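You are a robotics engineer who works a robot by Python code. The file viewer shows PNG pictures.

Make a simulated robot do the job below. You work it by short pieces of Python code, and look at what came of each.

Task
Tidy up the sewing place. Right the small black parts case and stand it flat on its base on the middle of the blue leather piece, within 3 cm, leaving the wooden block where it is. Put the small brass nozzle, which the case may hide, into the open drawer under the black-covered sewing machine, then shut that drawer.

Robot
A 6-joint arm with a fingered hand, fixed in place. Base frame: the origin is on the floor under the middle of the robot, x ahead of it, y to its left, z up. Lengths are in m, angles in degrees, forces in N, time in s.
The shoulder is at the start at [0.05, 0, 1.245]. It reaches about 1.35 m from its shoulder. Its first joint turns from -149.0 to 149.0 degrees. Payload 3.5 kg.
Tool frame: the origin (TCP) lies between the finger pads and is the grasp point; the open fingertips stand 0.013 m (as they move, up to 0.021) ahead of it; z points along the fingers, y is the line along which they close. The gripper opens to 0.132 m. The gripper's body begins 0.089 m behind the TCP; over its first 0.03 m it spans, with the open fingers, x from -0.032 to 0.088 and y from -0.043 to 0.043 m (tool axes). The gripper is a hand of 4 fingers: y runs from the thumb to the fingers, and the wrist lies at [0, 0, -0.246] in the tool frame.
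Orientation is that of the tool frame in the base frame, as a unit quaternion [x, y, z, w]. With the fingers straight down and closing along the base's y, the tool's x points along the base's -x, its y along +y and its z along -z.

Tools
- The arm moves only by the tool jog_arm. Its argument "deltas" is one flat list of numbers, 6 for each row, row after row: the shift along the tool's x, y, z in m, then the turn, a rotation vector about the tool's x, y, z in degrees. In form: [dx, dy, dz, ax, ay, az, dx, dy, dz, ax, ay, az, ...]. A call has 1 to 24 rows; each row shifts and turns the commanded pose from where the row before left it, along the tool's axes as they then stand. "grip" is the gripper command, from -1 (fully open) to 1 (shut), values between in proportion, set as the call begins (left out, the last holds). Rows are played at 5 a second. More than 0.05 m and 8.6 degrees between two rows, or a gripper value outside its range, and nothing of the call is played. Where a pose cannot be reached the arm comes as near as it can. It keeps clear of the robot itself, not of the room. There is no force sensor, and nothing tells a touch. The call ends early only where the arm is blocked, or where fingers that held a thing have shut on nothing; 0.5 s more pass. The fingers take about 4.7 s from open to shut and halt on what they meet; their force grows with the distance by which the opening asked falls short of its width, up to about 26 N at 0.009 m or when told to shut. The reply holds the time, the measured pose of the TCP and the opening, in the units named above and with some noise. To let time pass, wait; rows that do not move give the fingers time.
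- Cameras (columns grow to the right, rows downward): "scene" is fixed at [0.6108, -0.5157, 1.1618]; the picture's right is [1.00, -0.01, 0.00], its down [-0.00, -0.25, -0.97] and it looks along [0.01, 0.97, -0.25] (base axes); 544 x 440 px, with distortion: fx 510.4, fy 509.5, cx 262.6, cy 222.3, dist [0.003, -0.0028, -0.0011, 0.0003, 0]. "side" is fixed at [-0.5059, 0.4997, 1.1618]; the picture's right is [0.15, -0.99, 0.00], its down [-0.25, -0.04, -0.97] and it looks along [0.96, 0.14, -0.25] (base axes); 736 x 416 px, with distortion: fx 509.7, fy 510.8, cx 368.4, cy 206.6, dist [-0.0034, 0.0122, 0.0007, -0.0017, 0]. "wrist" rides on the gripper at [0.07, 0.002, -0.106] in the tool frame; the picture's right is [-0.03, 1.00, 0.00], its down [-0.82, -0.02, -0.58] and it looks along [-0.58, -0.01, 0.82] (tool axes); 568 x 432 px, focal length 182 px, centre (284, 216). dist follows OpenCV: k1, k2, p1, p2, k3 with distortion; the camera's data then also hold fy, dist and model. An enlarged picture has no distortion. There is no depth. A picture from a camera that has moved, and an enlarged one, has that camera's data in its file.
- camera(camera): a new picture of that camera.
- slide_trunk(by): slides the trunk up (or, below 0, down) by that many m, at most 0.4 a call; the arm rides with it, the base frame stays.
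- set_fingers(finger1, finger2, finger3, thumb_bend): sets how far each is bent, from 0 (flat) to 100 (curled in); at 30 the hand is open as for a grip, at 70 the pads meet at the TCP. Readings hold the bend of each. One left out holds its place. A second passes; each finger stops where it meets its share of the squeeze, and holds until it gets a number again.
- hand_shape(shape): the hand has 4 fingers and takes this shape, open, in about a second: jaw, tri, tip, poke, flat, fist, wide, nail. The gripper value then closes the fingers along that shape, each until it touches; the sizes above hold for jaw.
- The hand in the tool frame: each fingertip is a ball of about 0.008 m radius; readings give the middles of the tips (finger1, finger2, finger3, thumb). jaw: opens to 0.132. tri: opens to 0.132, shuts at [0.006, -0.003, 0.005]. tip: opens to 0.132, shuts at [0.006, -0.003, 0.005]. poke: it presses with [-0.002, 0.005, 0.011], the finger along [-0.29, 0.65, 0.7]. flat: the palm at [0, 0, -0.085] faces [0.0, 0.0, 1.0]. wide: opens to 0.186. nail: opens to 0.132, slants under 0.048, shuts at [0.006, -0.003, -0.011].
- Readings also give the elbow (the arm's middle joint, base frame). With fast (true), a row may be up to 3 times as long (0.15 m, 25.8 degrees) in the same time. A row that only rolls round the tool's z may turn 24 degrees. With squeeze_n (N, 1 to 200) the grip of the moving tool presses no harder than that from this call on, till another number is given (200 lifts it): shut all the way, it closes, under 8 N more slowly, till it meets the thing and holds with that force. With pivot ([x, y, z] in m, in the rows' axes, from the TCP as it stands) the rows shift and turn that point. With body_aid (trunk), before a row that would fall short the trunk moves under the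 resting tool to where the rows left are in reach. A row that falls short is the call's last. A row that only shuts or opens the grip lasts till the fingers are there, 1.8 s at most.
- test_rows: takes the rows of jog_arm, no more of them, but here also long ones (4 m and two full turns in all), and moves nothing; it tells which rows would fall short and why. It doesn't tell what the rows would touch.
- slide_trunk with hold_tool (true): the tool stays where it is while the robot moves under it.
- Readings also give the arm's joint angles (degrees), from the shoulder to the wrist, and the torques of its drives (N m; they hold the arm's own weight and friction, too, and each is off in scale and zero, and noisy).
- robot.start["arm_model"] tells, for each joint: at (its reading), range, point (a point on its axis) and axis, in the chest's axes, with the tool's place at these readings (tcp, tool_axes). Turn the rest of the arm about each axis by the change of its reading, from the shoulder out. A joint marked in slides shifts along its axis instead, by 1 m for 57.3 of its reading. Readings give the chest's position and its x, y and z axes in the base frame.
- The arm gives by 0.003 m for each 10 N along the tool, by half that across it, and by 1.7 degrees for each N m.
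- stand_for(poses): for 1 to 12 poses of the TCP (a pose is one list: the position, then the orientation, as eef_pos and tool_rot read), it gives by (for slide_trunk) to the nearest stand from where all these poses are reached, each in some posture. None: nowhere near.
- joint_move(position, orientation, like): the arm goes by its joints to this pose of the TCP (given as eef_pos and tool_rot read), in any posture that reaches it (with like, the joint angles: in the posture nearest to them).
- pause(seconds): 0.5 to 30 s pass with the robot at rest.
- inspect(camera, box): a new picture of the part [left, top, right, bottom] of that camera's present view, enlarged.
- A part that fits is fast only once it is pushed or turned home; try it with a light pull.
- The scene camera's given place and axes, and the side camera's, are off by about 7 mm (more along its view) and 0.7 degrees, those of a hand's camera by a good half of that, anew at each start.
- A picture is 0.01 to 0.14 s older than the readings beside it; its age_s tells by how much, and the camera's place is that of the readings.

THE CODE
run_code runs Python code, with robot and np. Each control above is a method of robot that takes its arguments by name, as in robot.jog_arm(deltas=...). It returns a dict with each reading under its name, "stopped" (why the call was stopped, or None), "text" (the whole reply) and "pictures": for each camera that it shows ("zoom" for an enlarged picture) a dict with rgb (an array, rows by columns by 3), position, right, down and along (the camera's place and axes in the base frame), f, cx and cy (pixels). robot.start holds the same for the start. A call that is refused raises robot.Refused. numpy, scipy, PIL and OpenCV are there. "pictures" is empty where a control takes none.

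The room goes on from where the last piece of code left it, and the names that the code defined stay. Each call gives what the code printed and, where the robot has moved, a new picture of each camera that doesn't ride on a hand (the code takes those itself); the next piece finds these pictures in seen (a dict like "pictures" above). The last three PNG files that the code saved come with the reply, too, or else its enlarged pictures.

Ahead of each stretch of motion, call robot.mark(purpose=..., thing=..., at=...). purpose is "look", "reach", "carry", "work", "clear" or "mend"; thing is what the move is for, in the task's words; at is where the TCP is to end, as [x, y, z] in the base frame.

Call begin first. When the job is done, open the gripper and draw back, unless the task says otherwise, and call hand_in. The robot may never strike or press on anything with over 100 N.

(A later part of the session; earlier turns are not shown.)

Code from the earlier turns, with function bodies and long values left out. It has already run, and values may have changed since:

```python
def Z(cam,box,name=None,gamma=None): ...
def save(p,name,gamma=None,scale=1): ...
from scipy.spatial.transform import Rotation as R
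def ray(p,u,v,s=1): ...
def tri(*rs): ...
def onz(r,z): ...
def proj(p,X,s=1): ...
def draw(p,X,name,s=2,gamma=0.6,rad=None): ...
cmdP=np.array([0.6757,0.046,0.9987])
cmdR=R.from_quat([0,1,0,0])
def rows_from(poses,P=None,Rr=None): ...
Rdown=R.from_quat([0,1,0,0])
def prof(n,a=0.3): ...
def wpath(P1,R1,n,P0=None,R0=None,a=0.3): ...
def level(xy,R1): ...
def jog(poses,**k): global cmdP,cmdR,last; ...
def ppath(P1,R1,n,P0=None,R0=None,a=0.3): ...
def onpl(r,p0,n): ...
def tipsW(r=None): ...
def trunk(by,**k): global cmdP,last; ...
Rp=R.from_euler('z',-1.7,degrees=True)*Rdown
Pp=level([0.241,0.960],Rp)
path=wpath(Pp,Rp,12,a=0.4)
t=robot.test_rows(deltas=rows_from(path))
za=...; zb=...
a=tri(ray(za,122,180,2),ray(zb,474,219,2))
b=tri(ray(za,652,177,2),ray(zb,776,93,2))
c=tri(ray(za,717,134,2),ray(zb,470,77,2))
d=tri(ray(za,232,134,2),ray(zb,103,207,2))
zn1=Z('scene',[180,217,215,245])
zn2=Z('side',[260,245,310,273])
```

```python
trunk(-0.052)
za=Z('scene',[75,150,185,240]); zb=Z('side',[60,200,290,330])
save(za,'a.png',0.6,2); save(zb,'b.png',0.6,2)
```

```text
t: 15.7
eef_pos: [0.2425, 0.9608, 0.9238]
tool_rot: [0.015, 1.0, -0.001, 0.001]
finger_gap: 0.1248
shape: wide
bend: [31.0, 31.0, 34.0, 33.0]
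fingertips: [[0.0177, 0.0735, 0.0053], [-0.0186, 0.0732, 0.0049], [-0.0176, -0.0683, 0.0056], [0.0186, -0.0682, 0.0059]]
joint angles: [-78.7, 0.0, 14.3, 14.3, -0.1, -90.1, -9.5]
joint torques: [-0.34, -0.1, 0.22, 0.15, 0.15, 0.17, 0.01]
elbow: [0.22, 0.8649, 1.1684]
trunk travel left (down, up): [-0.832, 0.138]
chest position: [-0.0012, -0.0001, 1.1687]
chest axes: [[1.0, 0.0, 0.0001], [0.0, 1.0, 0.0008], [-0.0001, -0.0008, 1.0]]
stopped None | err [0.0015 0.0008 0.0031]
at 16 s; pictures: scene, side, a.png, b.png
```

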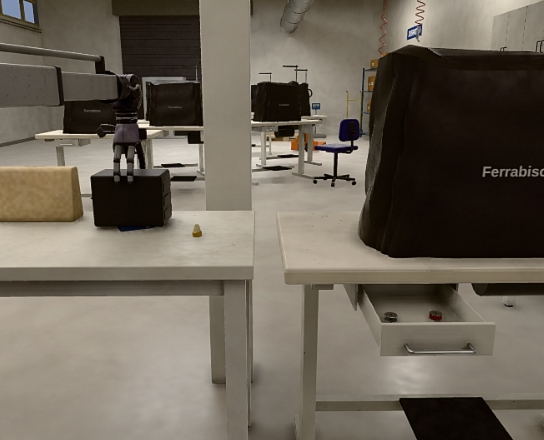

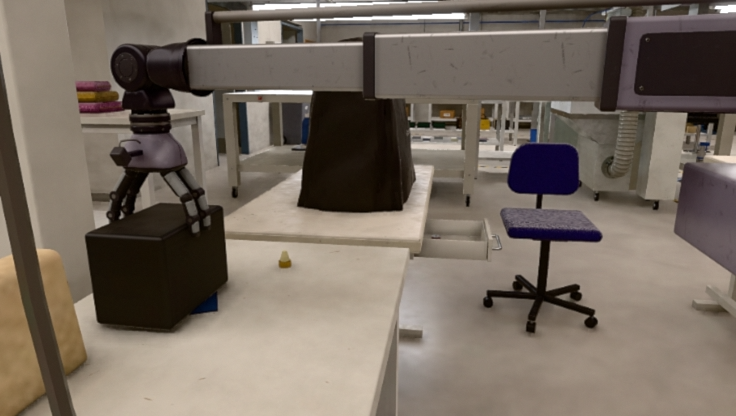

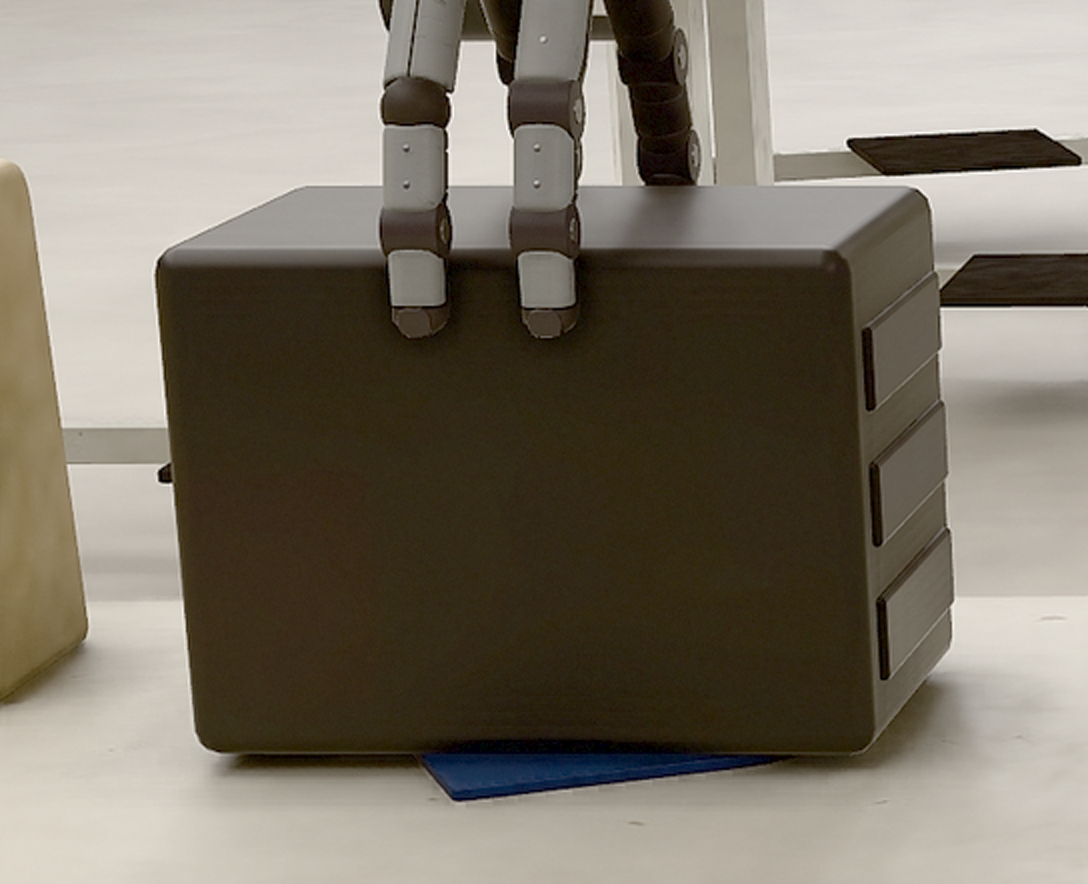

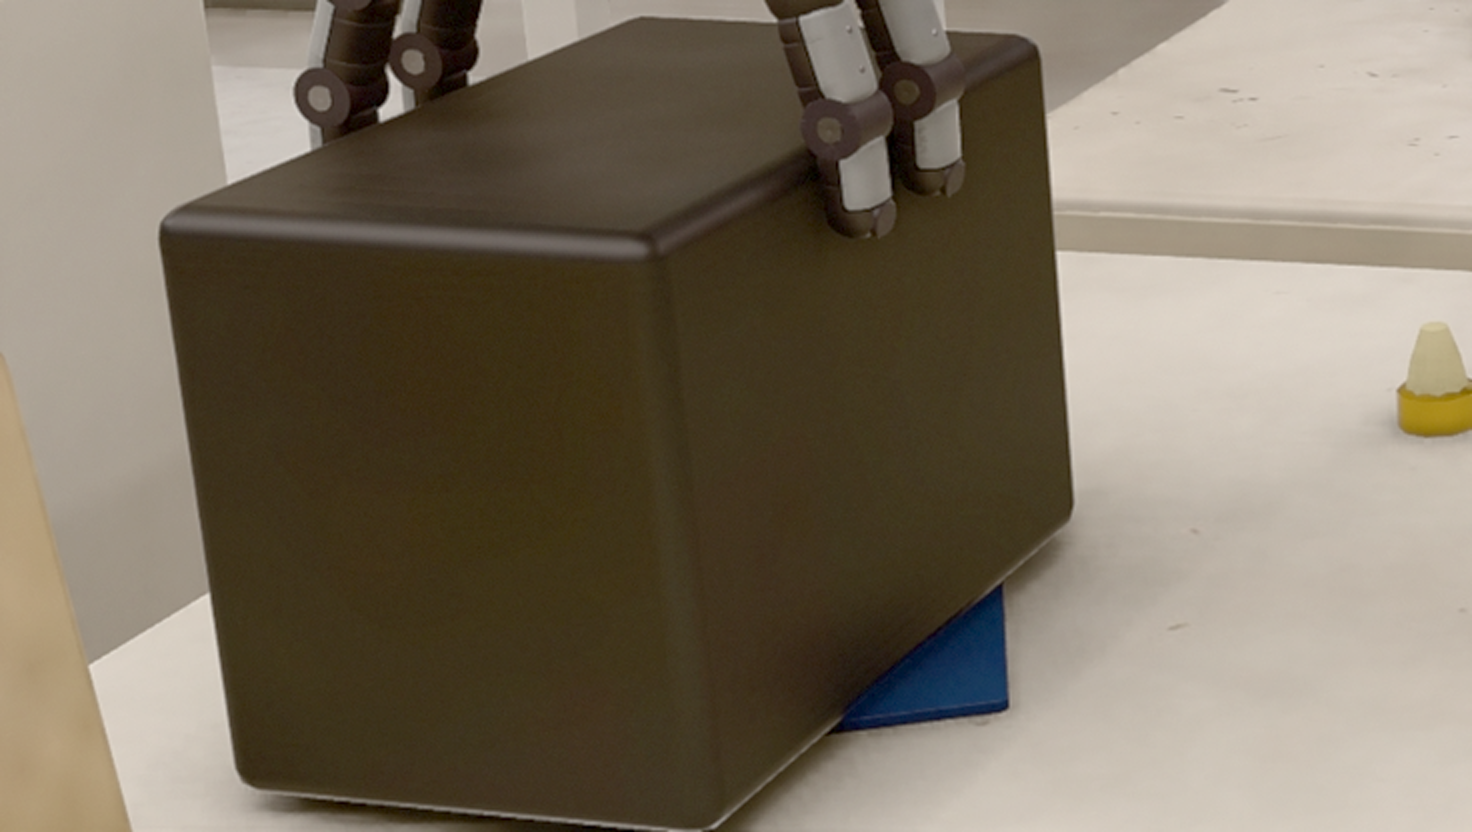

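```python
robot.mark(purpose='clear',thing='small black parts case',at=[0.241,0.960,0.972])
jog([(cmdP,cmdR)],grip=-0.68)
trunk(0.051)
robot.mark(purpose='reach',thing='small brass nozzle',at=[0.453,0.82,0.797])
last=robot.hand_shape(shape='tip'); print(last['text'])
za=Z('scene',[75,130,215,245]); zb=Z('side',[40,120,340,330])
save(za,'a.png',0.6,2); save(zb,'b.png',0.6,2)
```

```text
t: 17.3
eef_pos: [0.242, 0.9602, 0.9192]
tool_rot: [0.015, 1.0, -0.001, 0.001]
finger_gap: 0.1577
shape: wide
bend: [19.0, 19.0, 19.0, 13.0]
fingertips: [[0.018, 0.0861, -0.002], [-0.0182, 0.0854, -0.0018], [-0.0184, -0.0869, -0.002], [0.0181, -0.0862, -0.0031]]
joint angles: [-78.8, 0.0, 14.3, 14.3, -0.1, -90.1, -9.5]
joint torques: [0.01, -0.1, -0.04, -0.05, 0.01, -0.02, 0.01]
elbow: [0.2179, 0.8617, 1.1669]
joints allow a turn about the tool's z of: [180.0, -160.0]
trunk travel left (down, up): [-0.832, 0.138]
chest position: [-0.0006, 0.0004, 1.1659]
chest axes: [[1.0, 0.0, 0.0], [0.0, 1.0, 0.0], [0.0, 0.0, 1.0]]
stopped None | err [ 0.001   0.0002 -0.0015] [-0.1163 -0.1129 -0.0187]
t: 18.5
eef_pos: [0.2414, 0.9601, 0.9706]
tool_rot: [0.015, 1.0, -0.001, 0.001]
finger_gap: 0.1577
shape: wide
bend: [19.0, 19.0, 19.0, 13.0]
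fingertips: [[0.018, 0.0861, -0.002], [-0.0182, 0.0854, -0.0018], [-0.0184, -0.0869, -0.002], [0.0181, -0.0862, -0.0031]]
joint angles: [-78.7, 0.0, 14.3, 14.3, -0.1, -90.1, -9.5]
joint torques: [0.0, -0.08, -0.08, -0.13, 0.0, -0.03, 0.01]
elbow: [0.2231, 0.8619, 1.2154]
trunk travel left (down, up): [-0.883, 0.087]
chest position: [0.0001, -0.0013, 1.2176]
chest axes: [[1.0, 0.0, 0.0], [0.0, 1.0, -0.0002], [0.0, 0.0002, 1.0]]
stopped None | err [ 0.0004  0.0001 -0.0011]
t: 19.4
eef_pos: [0.2414, 0.96, 0.9708]
tool_rot: [0.015, 1.0, -0.001, 0.001]
finger_gap: 0.1316
shape: tip
bend: [30.0, 30.0, 30.0, 21.0]
fingertips: [[0.0181, 0.0742, 0.0052], [-0.0182, 0.0736, 0.0046], [-0.0177, -0.0751, 0.0056], [0.018, -0.074, 0.0061]]
joint angles: [-78.7, 0.0, 14.3, 14.3, -0.1, -90.1, -9.5]
joint torques: [0.03, -0.08, 0.0, -0.04, 0.01, -0.03, 0.01]
elbow: [0.2231, 0.8619, 1.2154]
trunk travel left (down, up): [-0.883, 0.087]
chest position: [0.0001, -0.0015, 1.2176]
chest axes: [[1.0, 0.0, 0.0], [0.0, 1.0, 0.0], [0.0, 0.0, 1.0]]
at 19 s; pictures: scene, side, a.png, b.png
```

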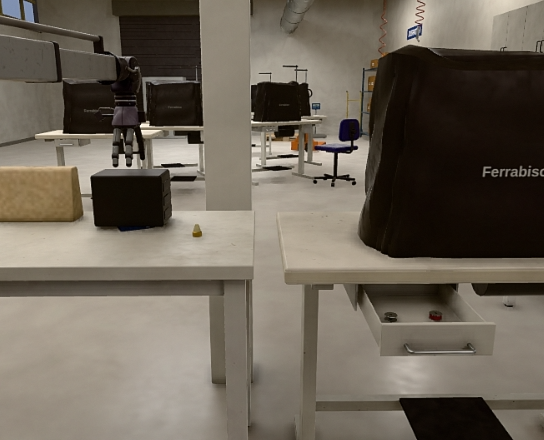

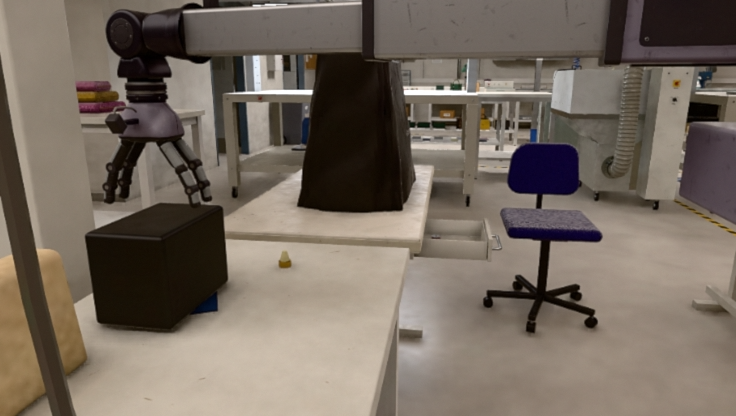

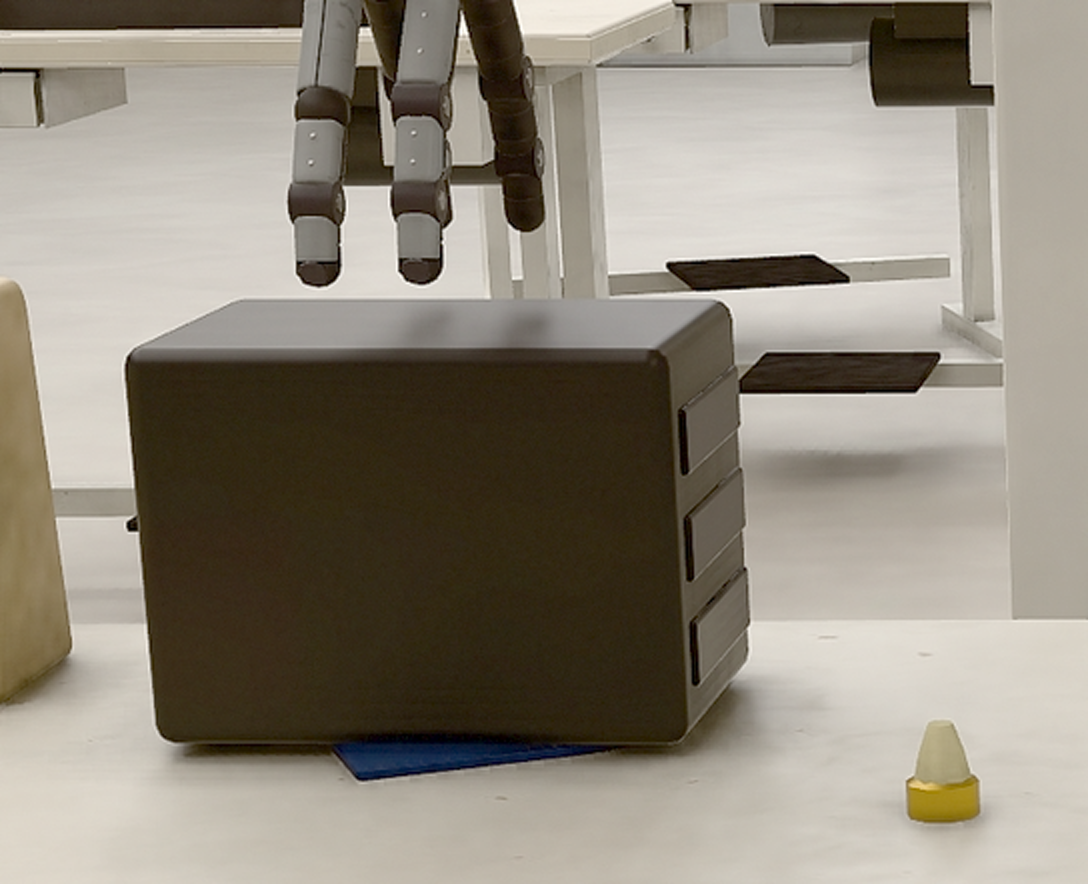

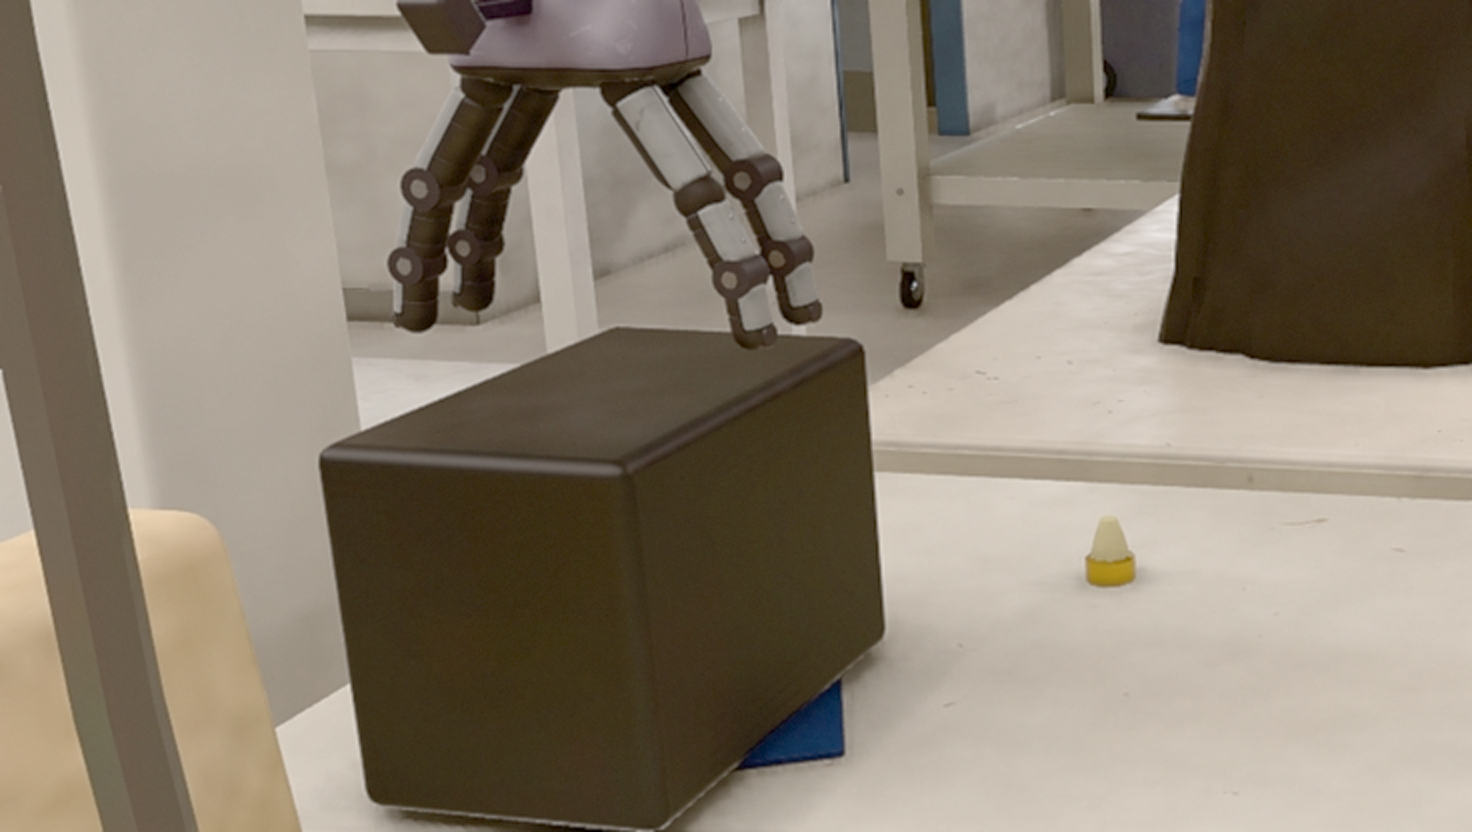

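```python
N=np.array([0.4475,0.819,0.781])
Pn=level((N-Rp.apply([0.018,0,0]))[:2],Rp); print(Pn)
path=wpath(Pn,Rp,10,a=0.35)
t=robot.test_rows(deltas=rows_from(path)); print(t['text'])
if 'would fall short' not in t['text']:
    robot.mark(purpose='reach',thing='small brass nozzle',at=[float(Pn[0]),float(Pn[1]),0.796])
    jog(path,grip=0.2)
    w3=robot.camera(camera='wrist')['pictures']['wrist']; draw(w3,[N,N+[0,0,0.033]],'c.png')
    za=Z('scene',[150,130,260,245]); zb=Z('side',[200,150,380,280])
    draw(za,tipsW(),'a.png',rad=0.008); draw(zb,tipsW(),'b.png',rad=0.008)
```

```text
[0.4655 0.8185 0.9717]
every row is in reach
fingertips at the last pose, as now bent (base frame): [[0.45, 0.894, 0.967], [0.486, 0.892, 0.967], [0.481, 0.744, 0.967], [0.445, 0.746, 0.966]]
t: 22.0
eef_pos: [0.4654, 0.8193, 0.9707]
tool_rot: [0.015, 1.0, -0.001, 0.001]
finger_gap: 0.0532
shape: tip
bend: [54.0, 54.0, 54.0, 54.0]
fingertips: [[0.0184, 0.0332, 0.0045], [-0.0181, 0.034, 0.0051], [-0.0181, -0.0342, 0.0054], [0.0179, -0.0345, 0.005]]
joint angles: [-63.1, 0.0, 12.6, 12.6, -0.1, -90.1, -25.1]
joint torques: [-0.34, -0.07, 0.17, 0.16, -0.07, -0.08, 0.06]
elbow: [0.4221, 0.7272, 1.2152]
joints allow a turn about the tool's z of: [190.0, -140.0]
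trunk travel left (down, up): [-0.883, 0.087]
chest position: [0.0011, -0.0002, 1.2184]
chest axes: [[1.0, -0.0001, 0.0], [0.0001, 1.0, 0.0], [0.0, 0.0, 1.0]]
stopped None | err [-0.0001  0.0008 -0.001 ] [-0.1163 -0.1129 -0.0187]
at 22 s; pictures: scene, side, c.png, a.png, b.png
```

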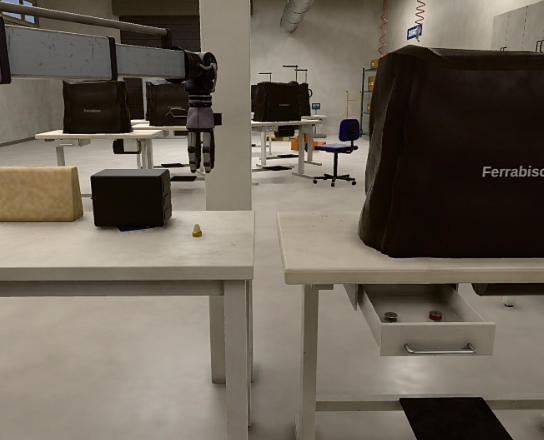

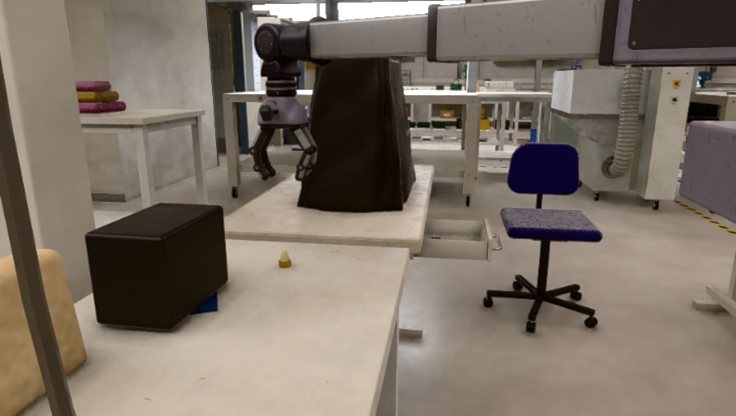

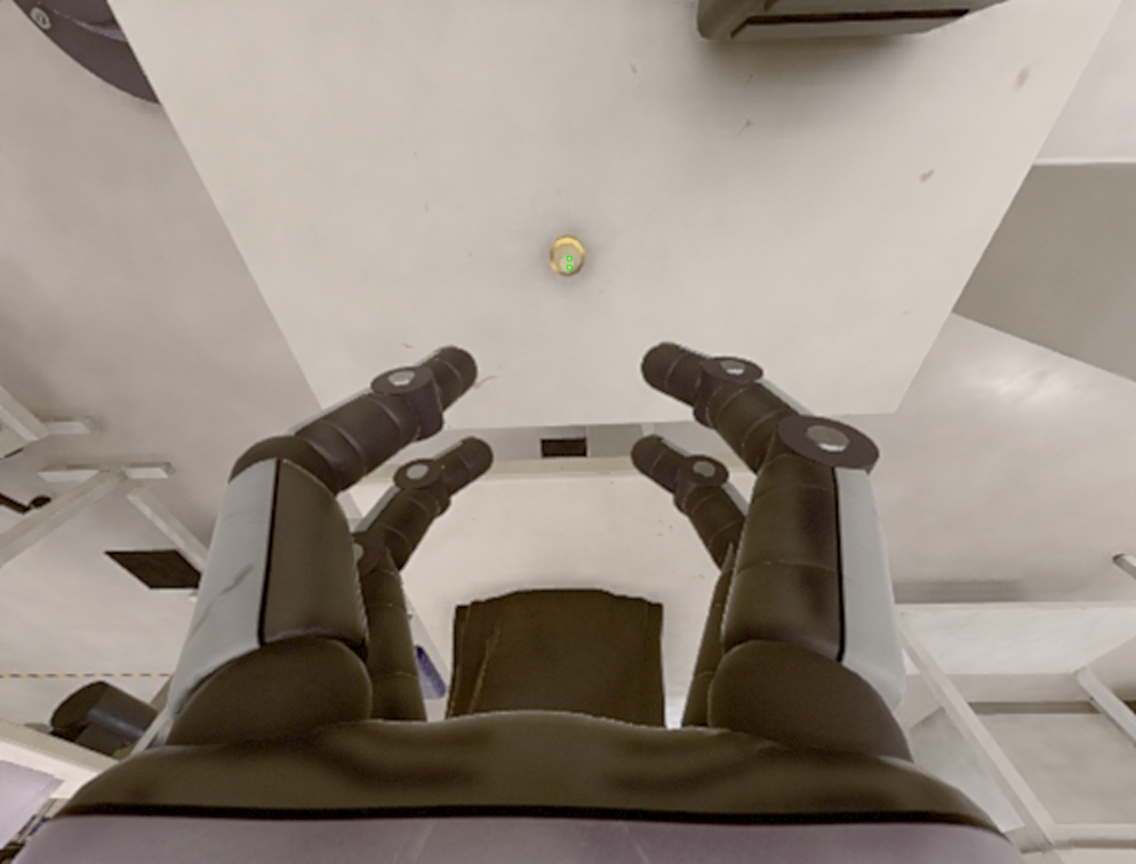

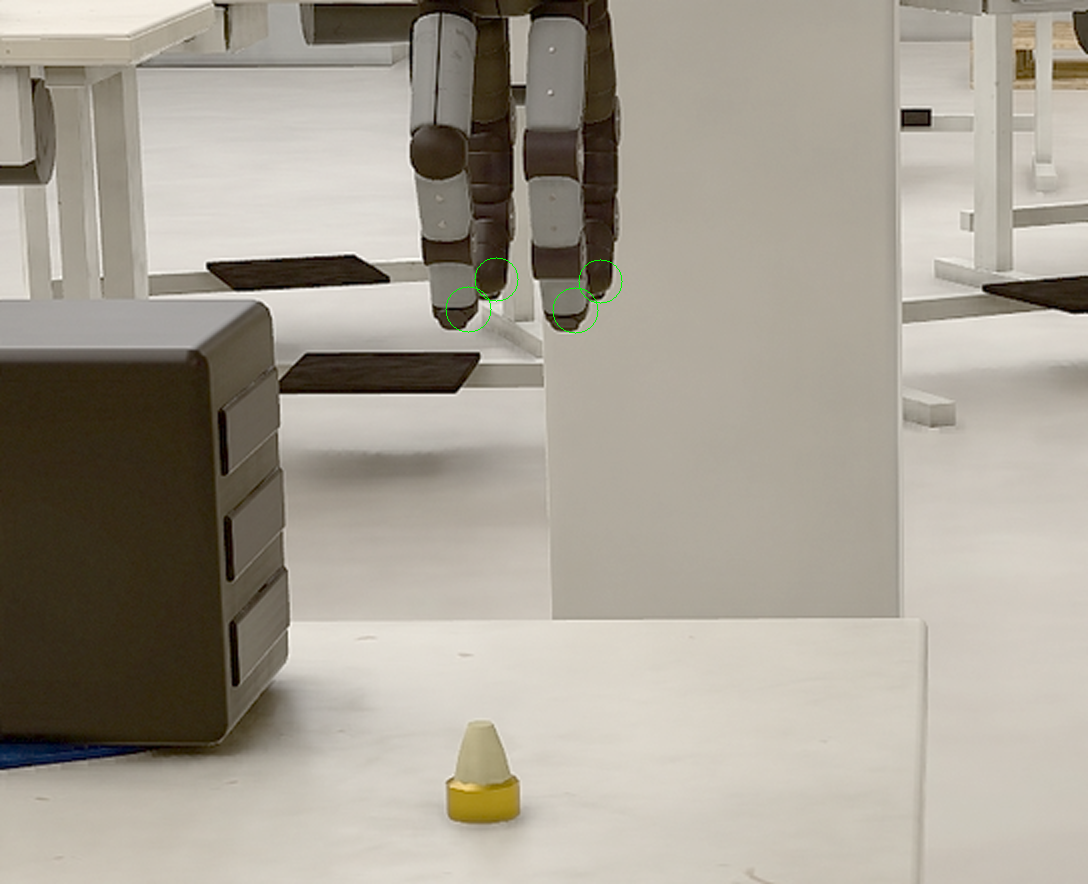

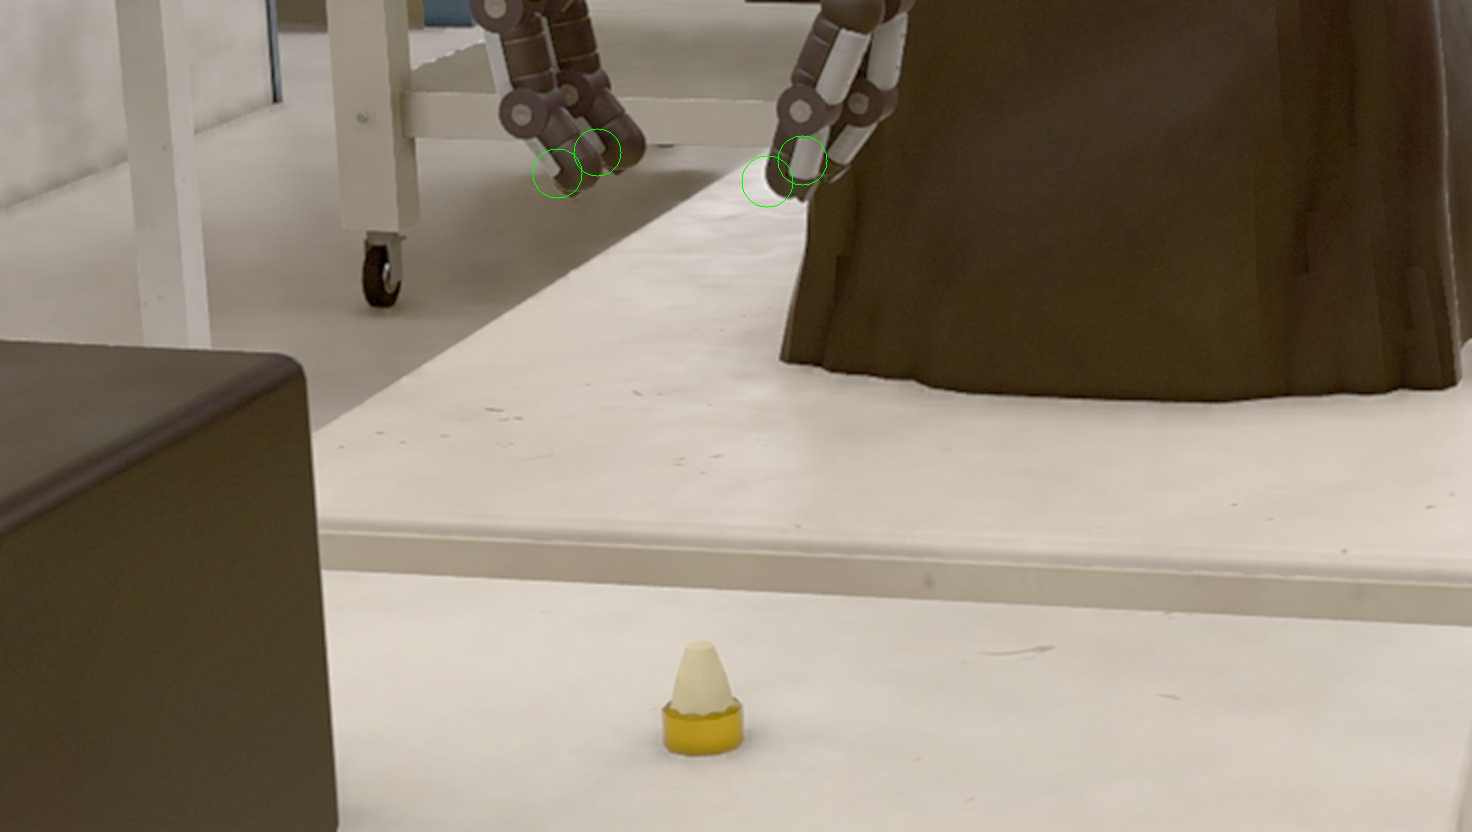

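```python
trunk(0.803-cmdP[2])
w4=robot.camera(camera='wrist')['pictures']['wrist']
zw=Z('wrist',[214,130,354,250]); draw(zw,np.vstack([tipsW(),N,N+[0,0,0.033]]),'c.png')
za=Z('scene',[175,205,230,248]); zb=Z('side',[245,232,325,278])
draw(za,tipsW(),'a.png',rad=0.008); draw(zb,tipsW(),'b.png',rad=0.008)
```

```text
t: 24.4
eef_pos: [0.4651, 0.8197, 0.8021]
tool_rot: [0.015, 1.0, -0.001, 0.001]
finger_gap: 0.0532
shape: tip
bend: [54.0, 54.0, 54.0, 54.0]
fingertips: [[0.0184, 0.0332, 0.0045], [-0.0181, 0.034, 0.0051], [-0.0181, -0.0342, 0.0054], [0.0179, -0.0345, 0.005]]
joint angles: [-63.1, 0.0, 12.6, 12.6, -0.1, -90.1, -25.1]
joint torques: [-0.03, -0.05, 0.08, 0.05, 0.01, -0.03, 0.01]
elbow: [0.4199, 0.7287, 1.0463]
trunk travel left (down, up): [-0.714, 0.256]
chest position: [-0.0009, 0.0007, 1.0496]
chest axes: [[1.0, 0.0, 0.0], [0.0, 1.0, 0.0], [0.0, 0.0, 1.0]]
stopped None | err [-0.0004  0.0012 -0.0009]
at 24 s; pictures: scene, side, c.png, a.png, b.png
```

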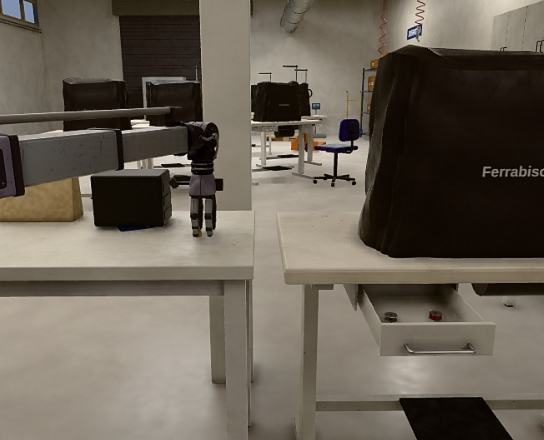

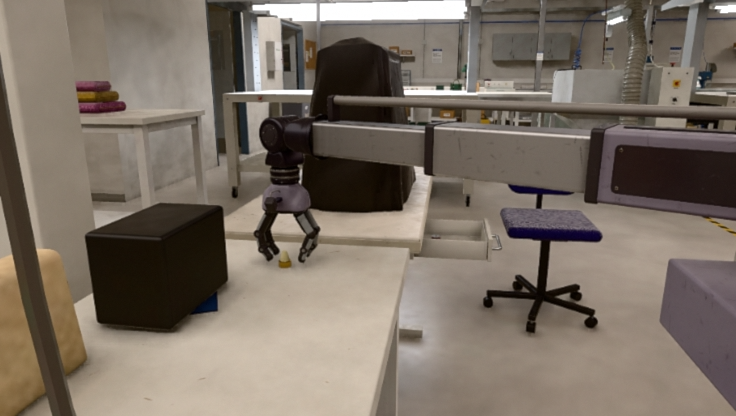

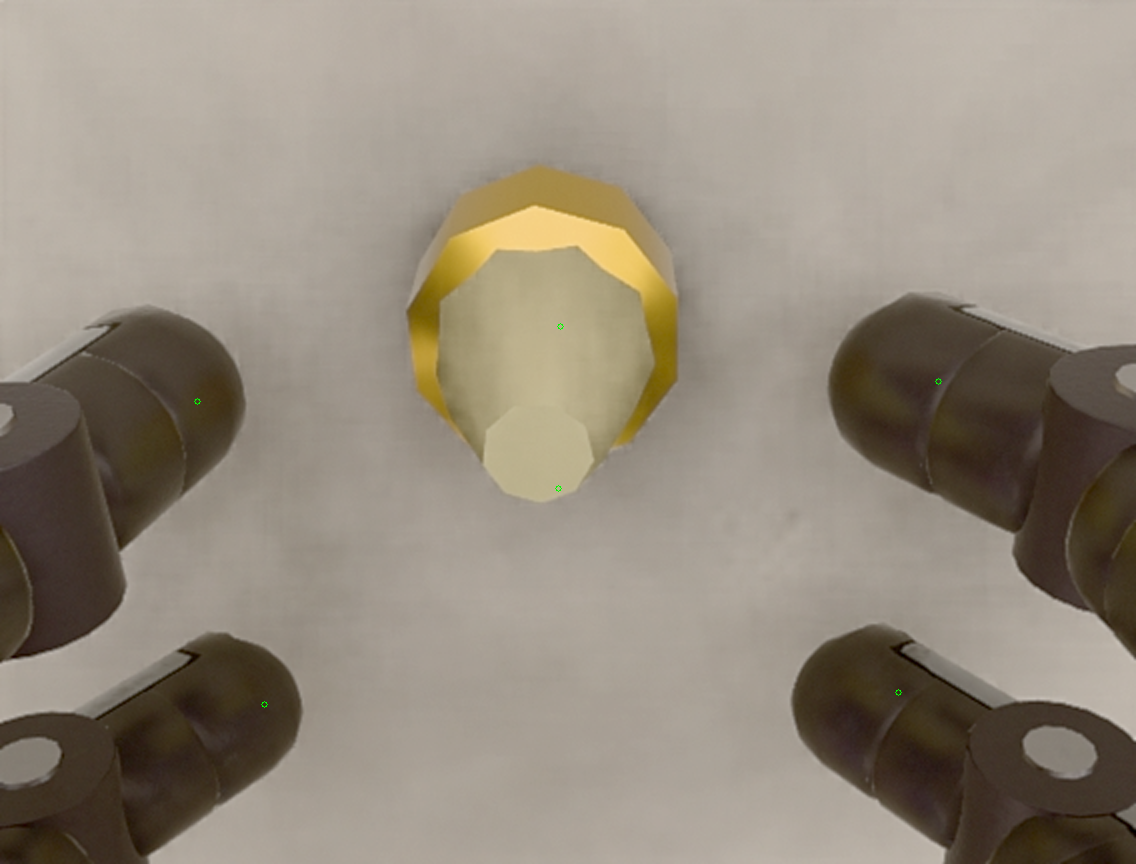

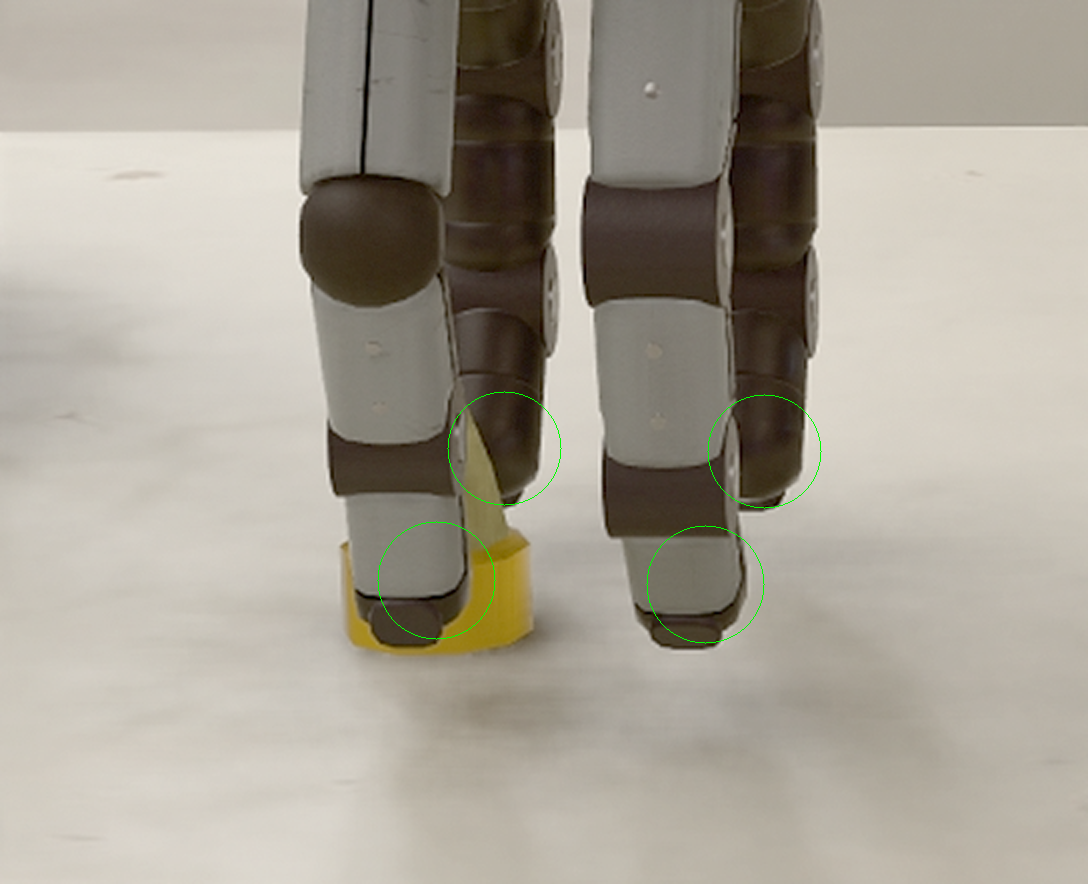

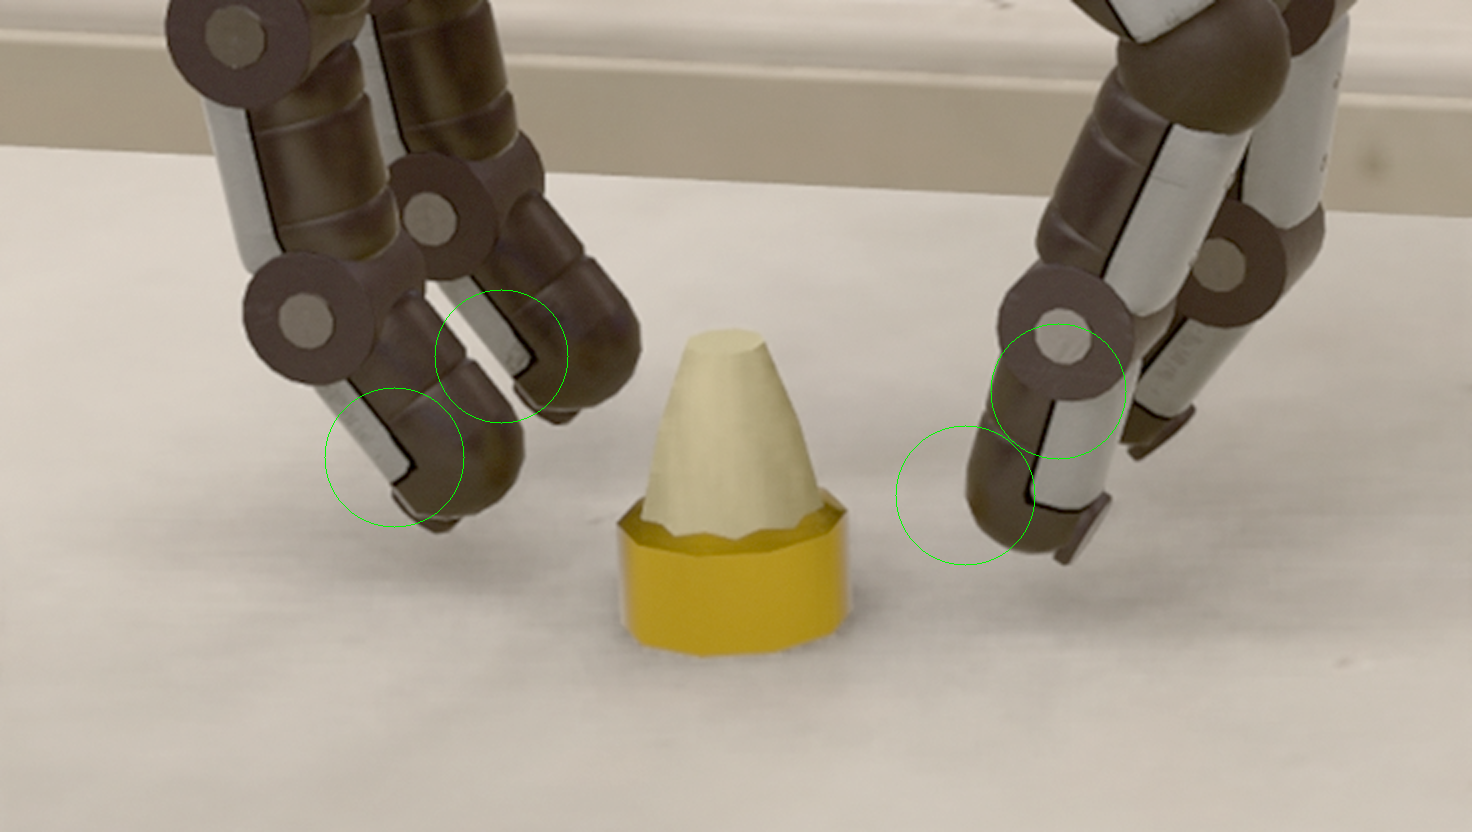

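```python
P1=cmdP+[-0.0022,0.0005,-0.0068]
jog(wpath(P1,Rp,3),grip=0.42)
zw=Z('wrist',[214,130,354,250]); draw(zw,np.vstack([tipsW()]),'c.png')
za=Z('scene',[175,205,230,248]); zb=Z('side',[245,232,325,278])
draw(za,tipsW(),'a.png',rad=0.008); draw(zb,tipsW(),'b.png',rad=0.008)
```

```text
t: 25.3
eef_pos: [0.465, 0.819, 0.8023]
tool_rot: [0.015, 1.0, -0.001, 0.001]
finger_gap: 0.0372
shape: tip
bend: [60.0, 60.0, 60.0, 59.0]
fingertips: [[0.0179, 0.0246, 0.0039], [-0.0179, 0.0254, 0.0049], [-0.0178, -0.025, 0.0038], [0.0172, -0.0264, 0.004]]
joint angles: [-63.2, 0.0, 12.5, 12.5, -0.1, -90.1, -25.0]
joint torques: [0.24, -0.1, 0.2, 0.17, 0.0, -0.04, 0.0]
elbow: [0.4208, 0.734, 1.0495]
out of reach, approached as far as the arm can: row 2 (row 2: the arm can't take that pose from this posture; short by 0.005 m and 0.0 degrees)
joints allow a turn about the tool's z of: [190.0, -140.0]
trunk travel left (down, up): [-0.714, 0.256]
chest position: [-0.0009, 0.0007, 1.0496]
chest axes: [[1.0, 0.0, 0.0], [0.0, 1.0, 0.0], [0.0, 0.0, 1.0]]
stopped None | err [0.0017 0.     0.0061] [-0.1163 -0.1129 -0.0187]
at 25 s; pictures: scene, side, c.png, a.png, b.png
```

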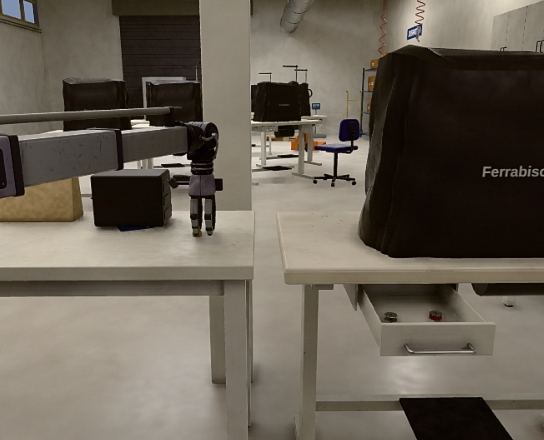

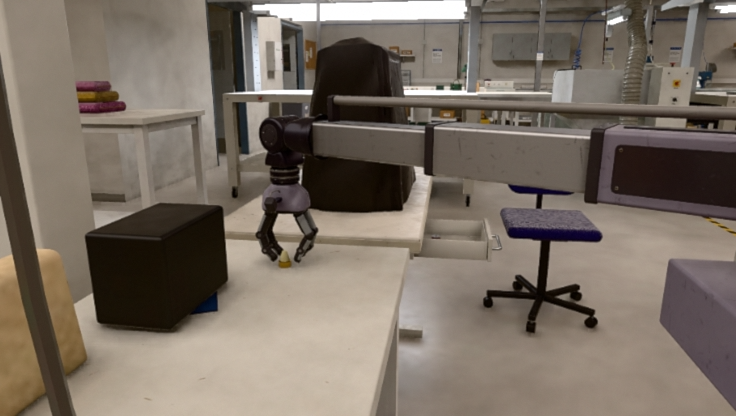

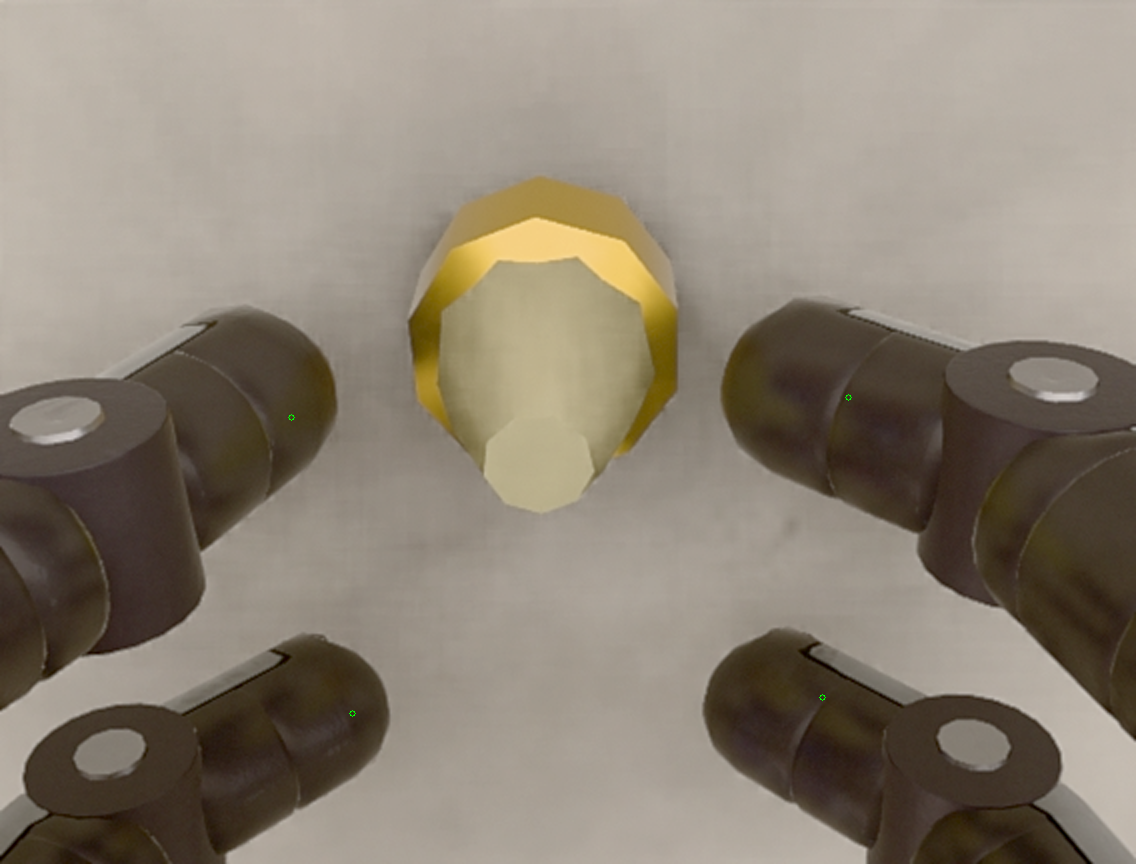

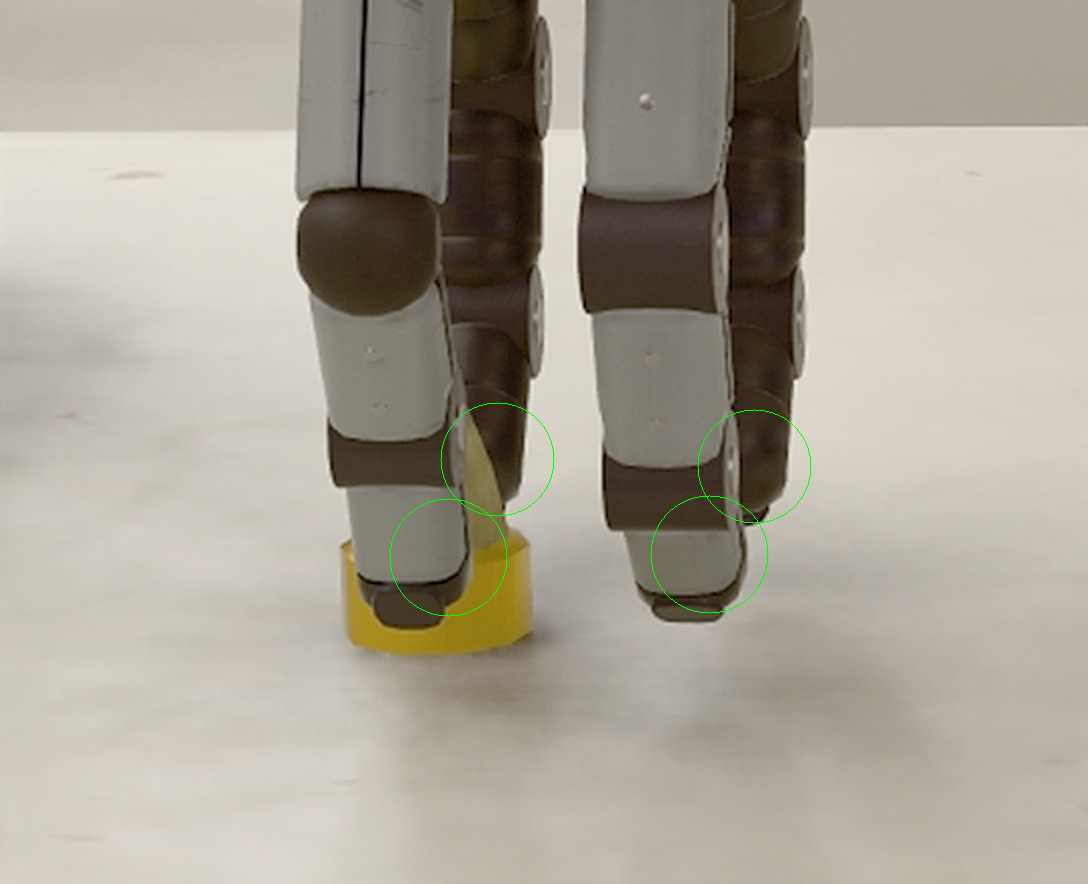

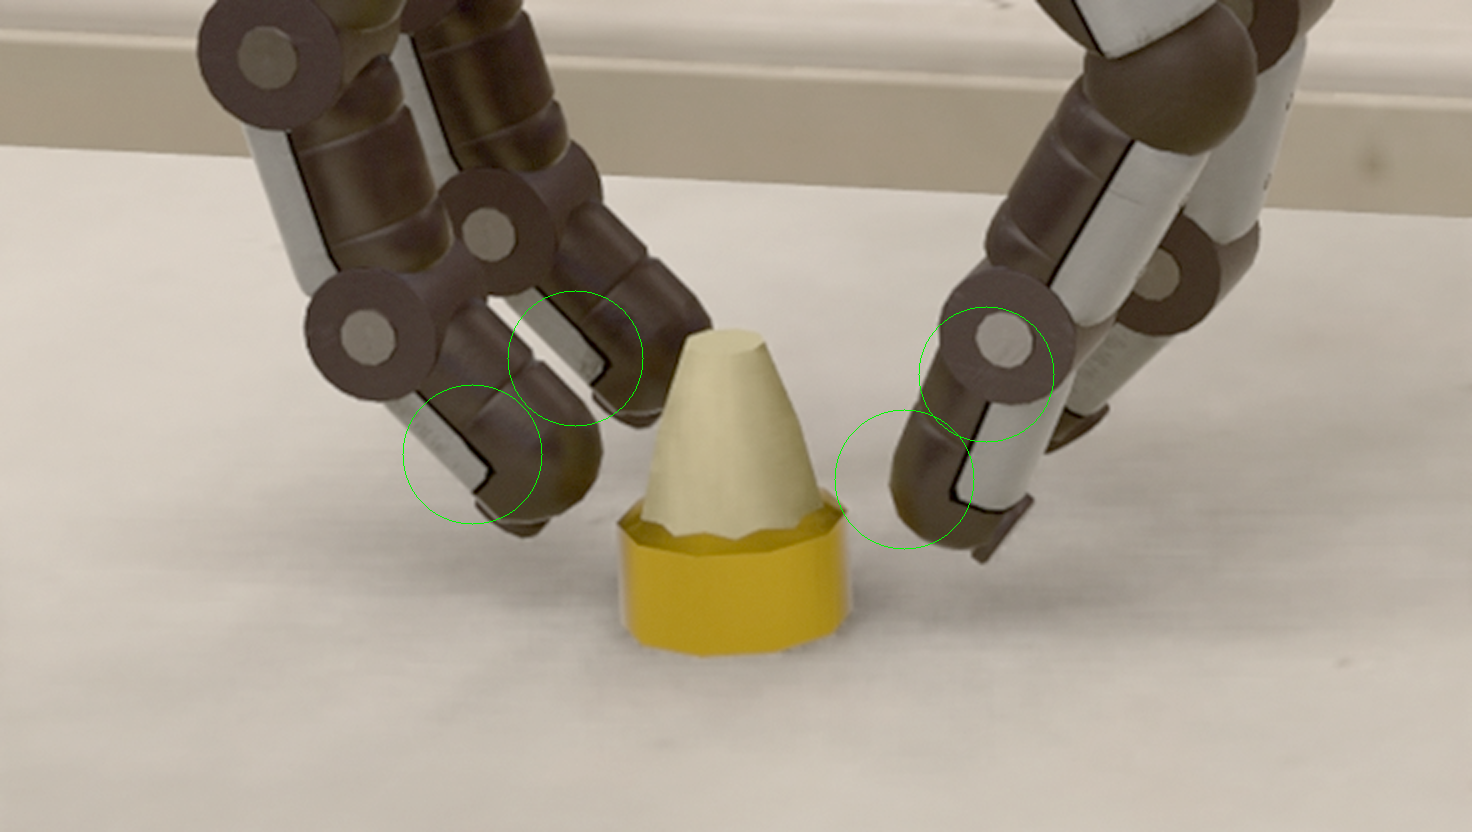

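```python
cmdP=np.array([0.4645,0.819,0.803])
trunk(-0.0072)
zb0=Z('side',[245,232,325,278]); save(zb0,'d.png',0.6,2)
jog([(cmdP+[-0.0008,0,0],cmdR),(cmdP+[-0.0008,0,0],cmdR)],grip=1,squeeze_n=8)
zw=Z('wrist',[214,130,354,250]); draw(zw,np.vstack([tipsW()]),'c.png')
za=Z('scene',[175,205,230,248]); zb=Z('side',[245,232,325,278])
save(za,'a.png',0.6,2); save(zb,'b.png',0.6,2)
```

```text
t: 25.9
eef_pos: [0.4643, 0.818, 0.7959]
tool_rot: [0.015, 1.0, -0.001, 0.001]
finger_gap: 0.0372
shape: tip
bend: [59.0, 59.0, 59.0, 59.0]
fingertips: [[0.018, 0.0268, 0.0047], [-0.018, 0.0268, 0.0052], [-0.0174, -0.0264, 0.0053], [0.0184, -0.0271, 0.0062]]
joint angles: [-63.2, 0.0, 12.5, 12.5, -0.1, -90.1, -25.0]
joint torques: [0.0, -0.08, -0.22, -0.24, 0.0, -0.04, 0.01]
elbow: [0.4201, 0.7297, 1.0435]
trunk travel left (down, up): [-0.707, 0.263]
chest position: [0.0002, 0.0004, 1.0413]
chest axes: [[1.0, 0.0, 0.0], [0.0, 1.0, -0.0001], [0.0, 0.0001, 1.0]]
stopped None | err [-0.0002 -0.001   0.0001]
t: 28.1
eef_pos: [0.4644, 0.8183, 0.7967]
tool_rot: [0.015, 1.0, -0.001, 0.001]
finger_gap: 0.015
shape: tip
bend: [63.0, 71.0, 71.0, 63.0]
fingertips: [[0.0172, 0.0199, 0.0053], [-0.0177, 0.0045, 0.0039], [-0.0186, -0.0064, 0.0039], [0.0174, -0.017, 0.0043]]
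joint angles: [-63.2, 0.0, 12.5, 12.5, -0.1, -90.1, -25.0]
joint torques: [0.0, -0.07, 0.05, 0.0, 0.01, -0.05, 0.01]
elbow: [0.4176, 0.7324, 1.0409]
joints allow a turn about the tool's z of: [190.0, -140.0]
trunk travel left (down, up): [-0.707, 0.263]
chest position: [0.0002, 0.0003, 1.0417]
chest axes: [[1.0, 0.0, 0.0], [0.0, 1.0, 0.0], [0.0, 0.0, 1.0]]
stopped None | err [ 0.0007 -0.0007  0.0009] [-0.1163 -0.1129 -0.0187]
at 28 s; pictures: scene, side, c.png, a.png, b.png
```

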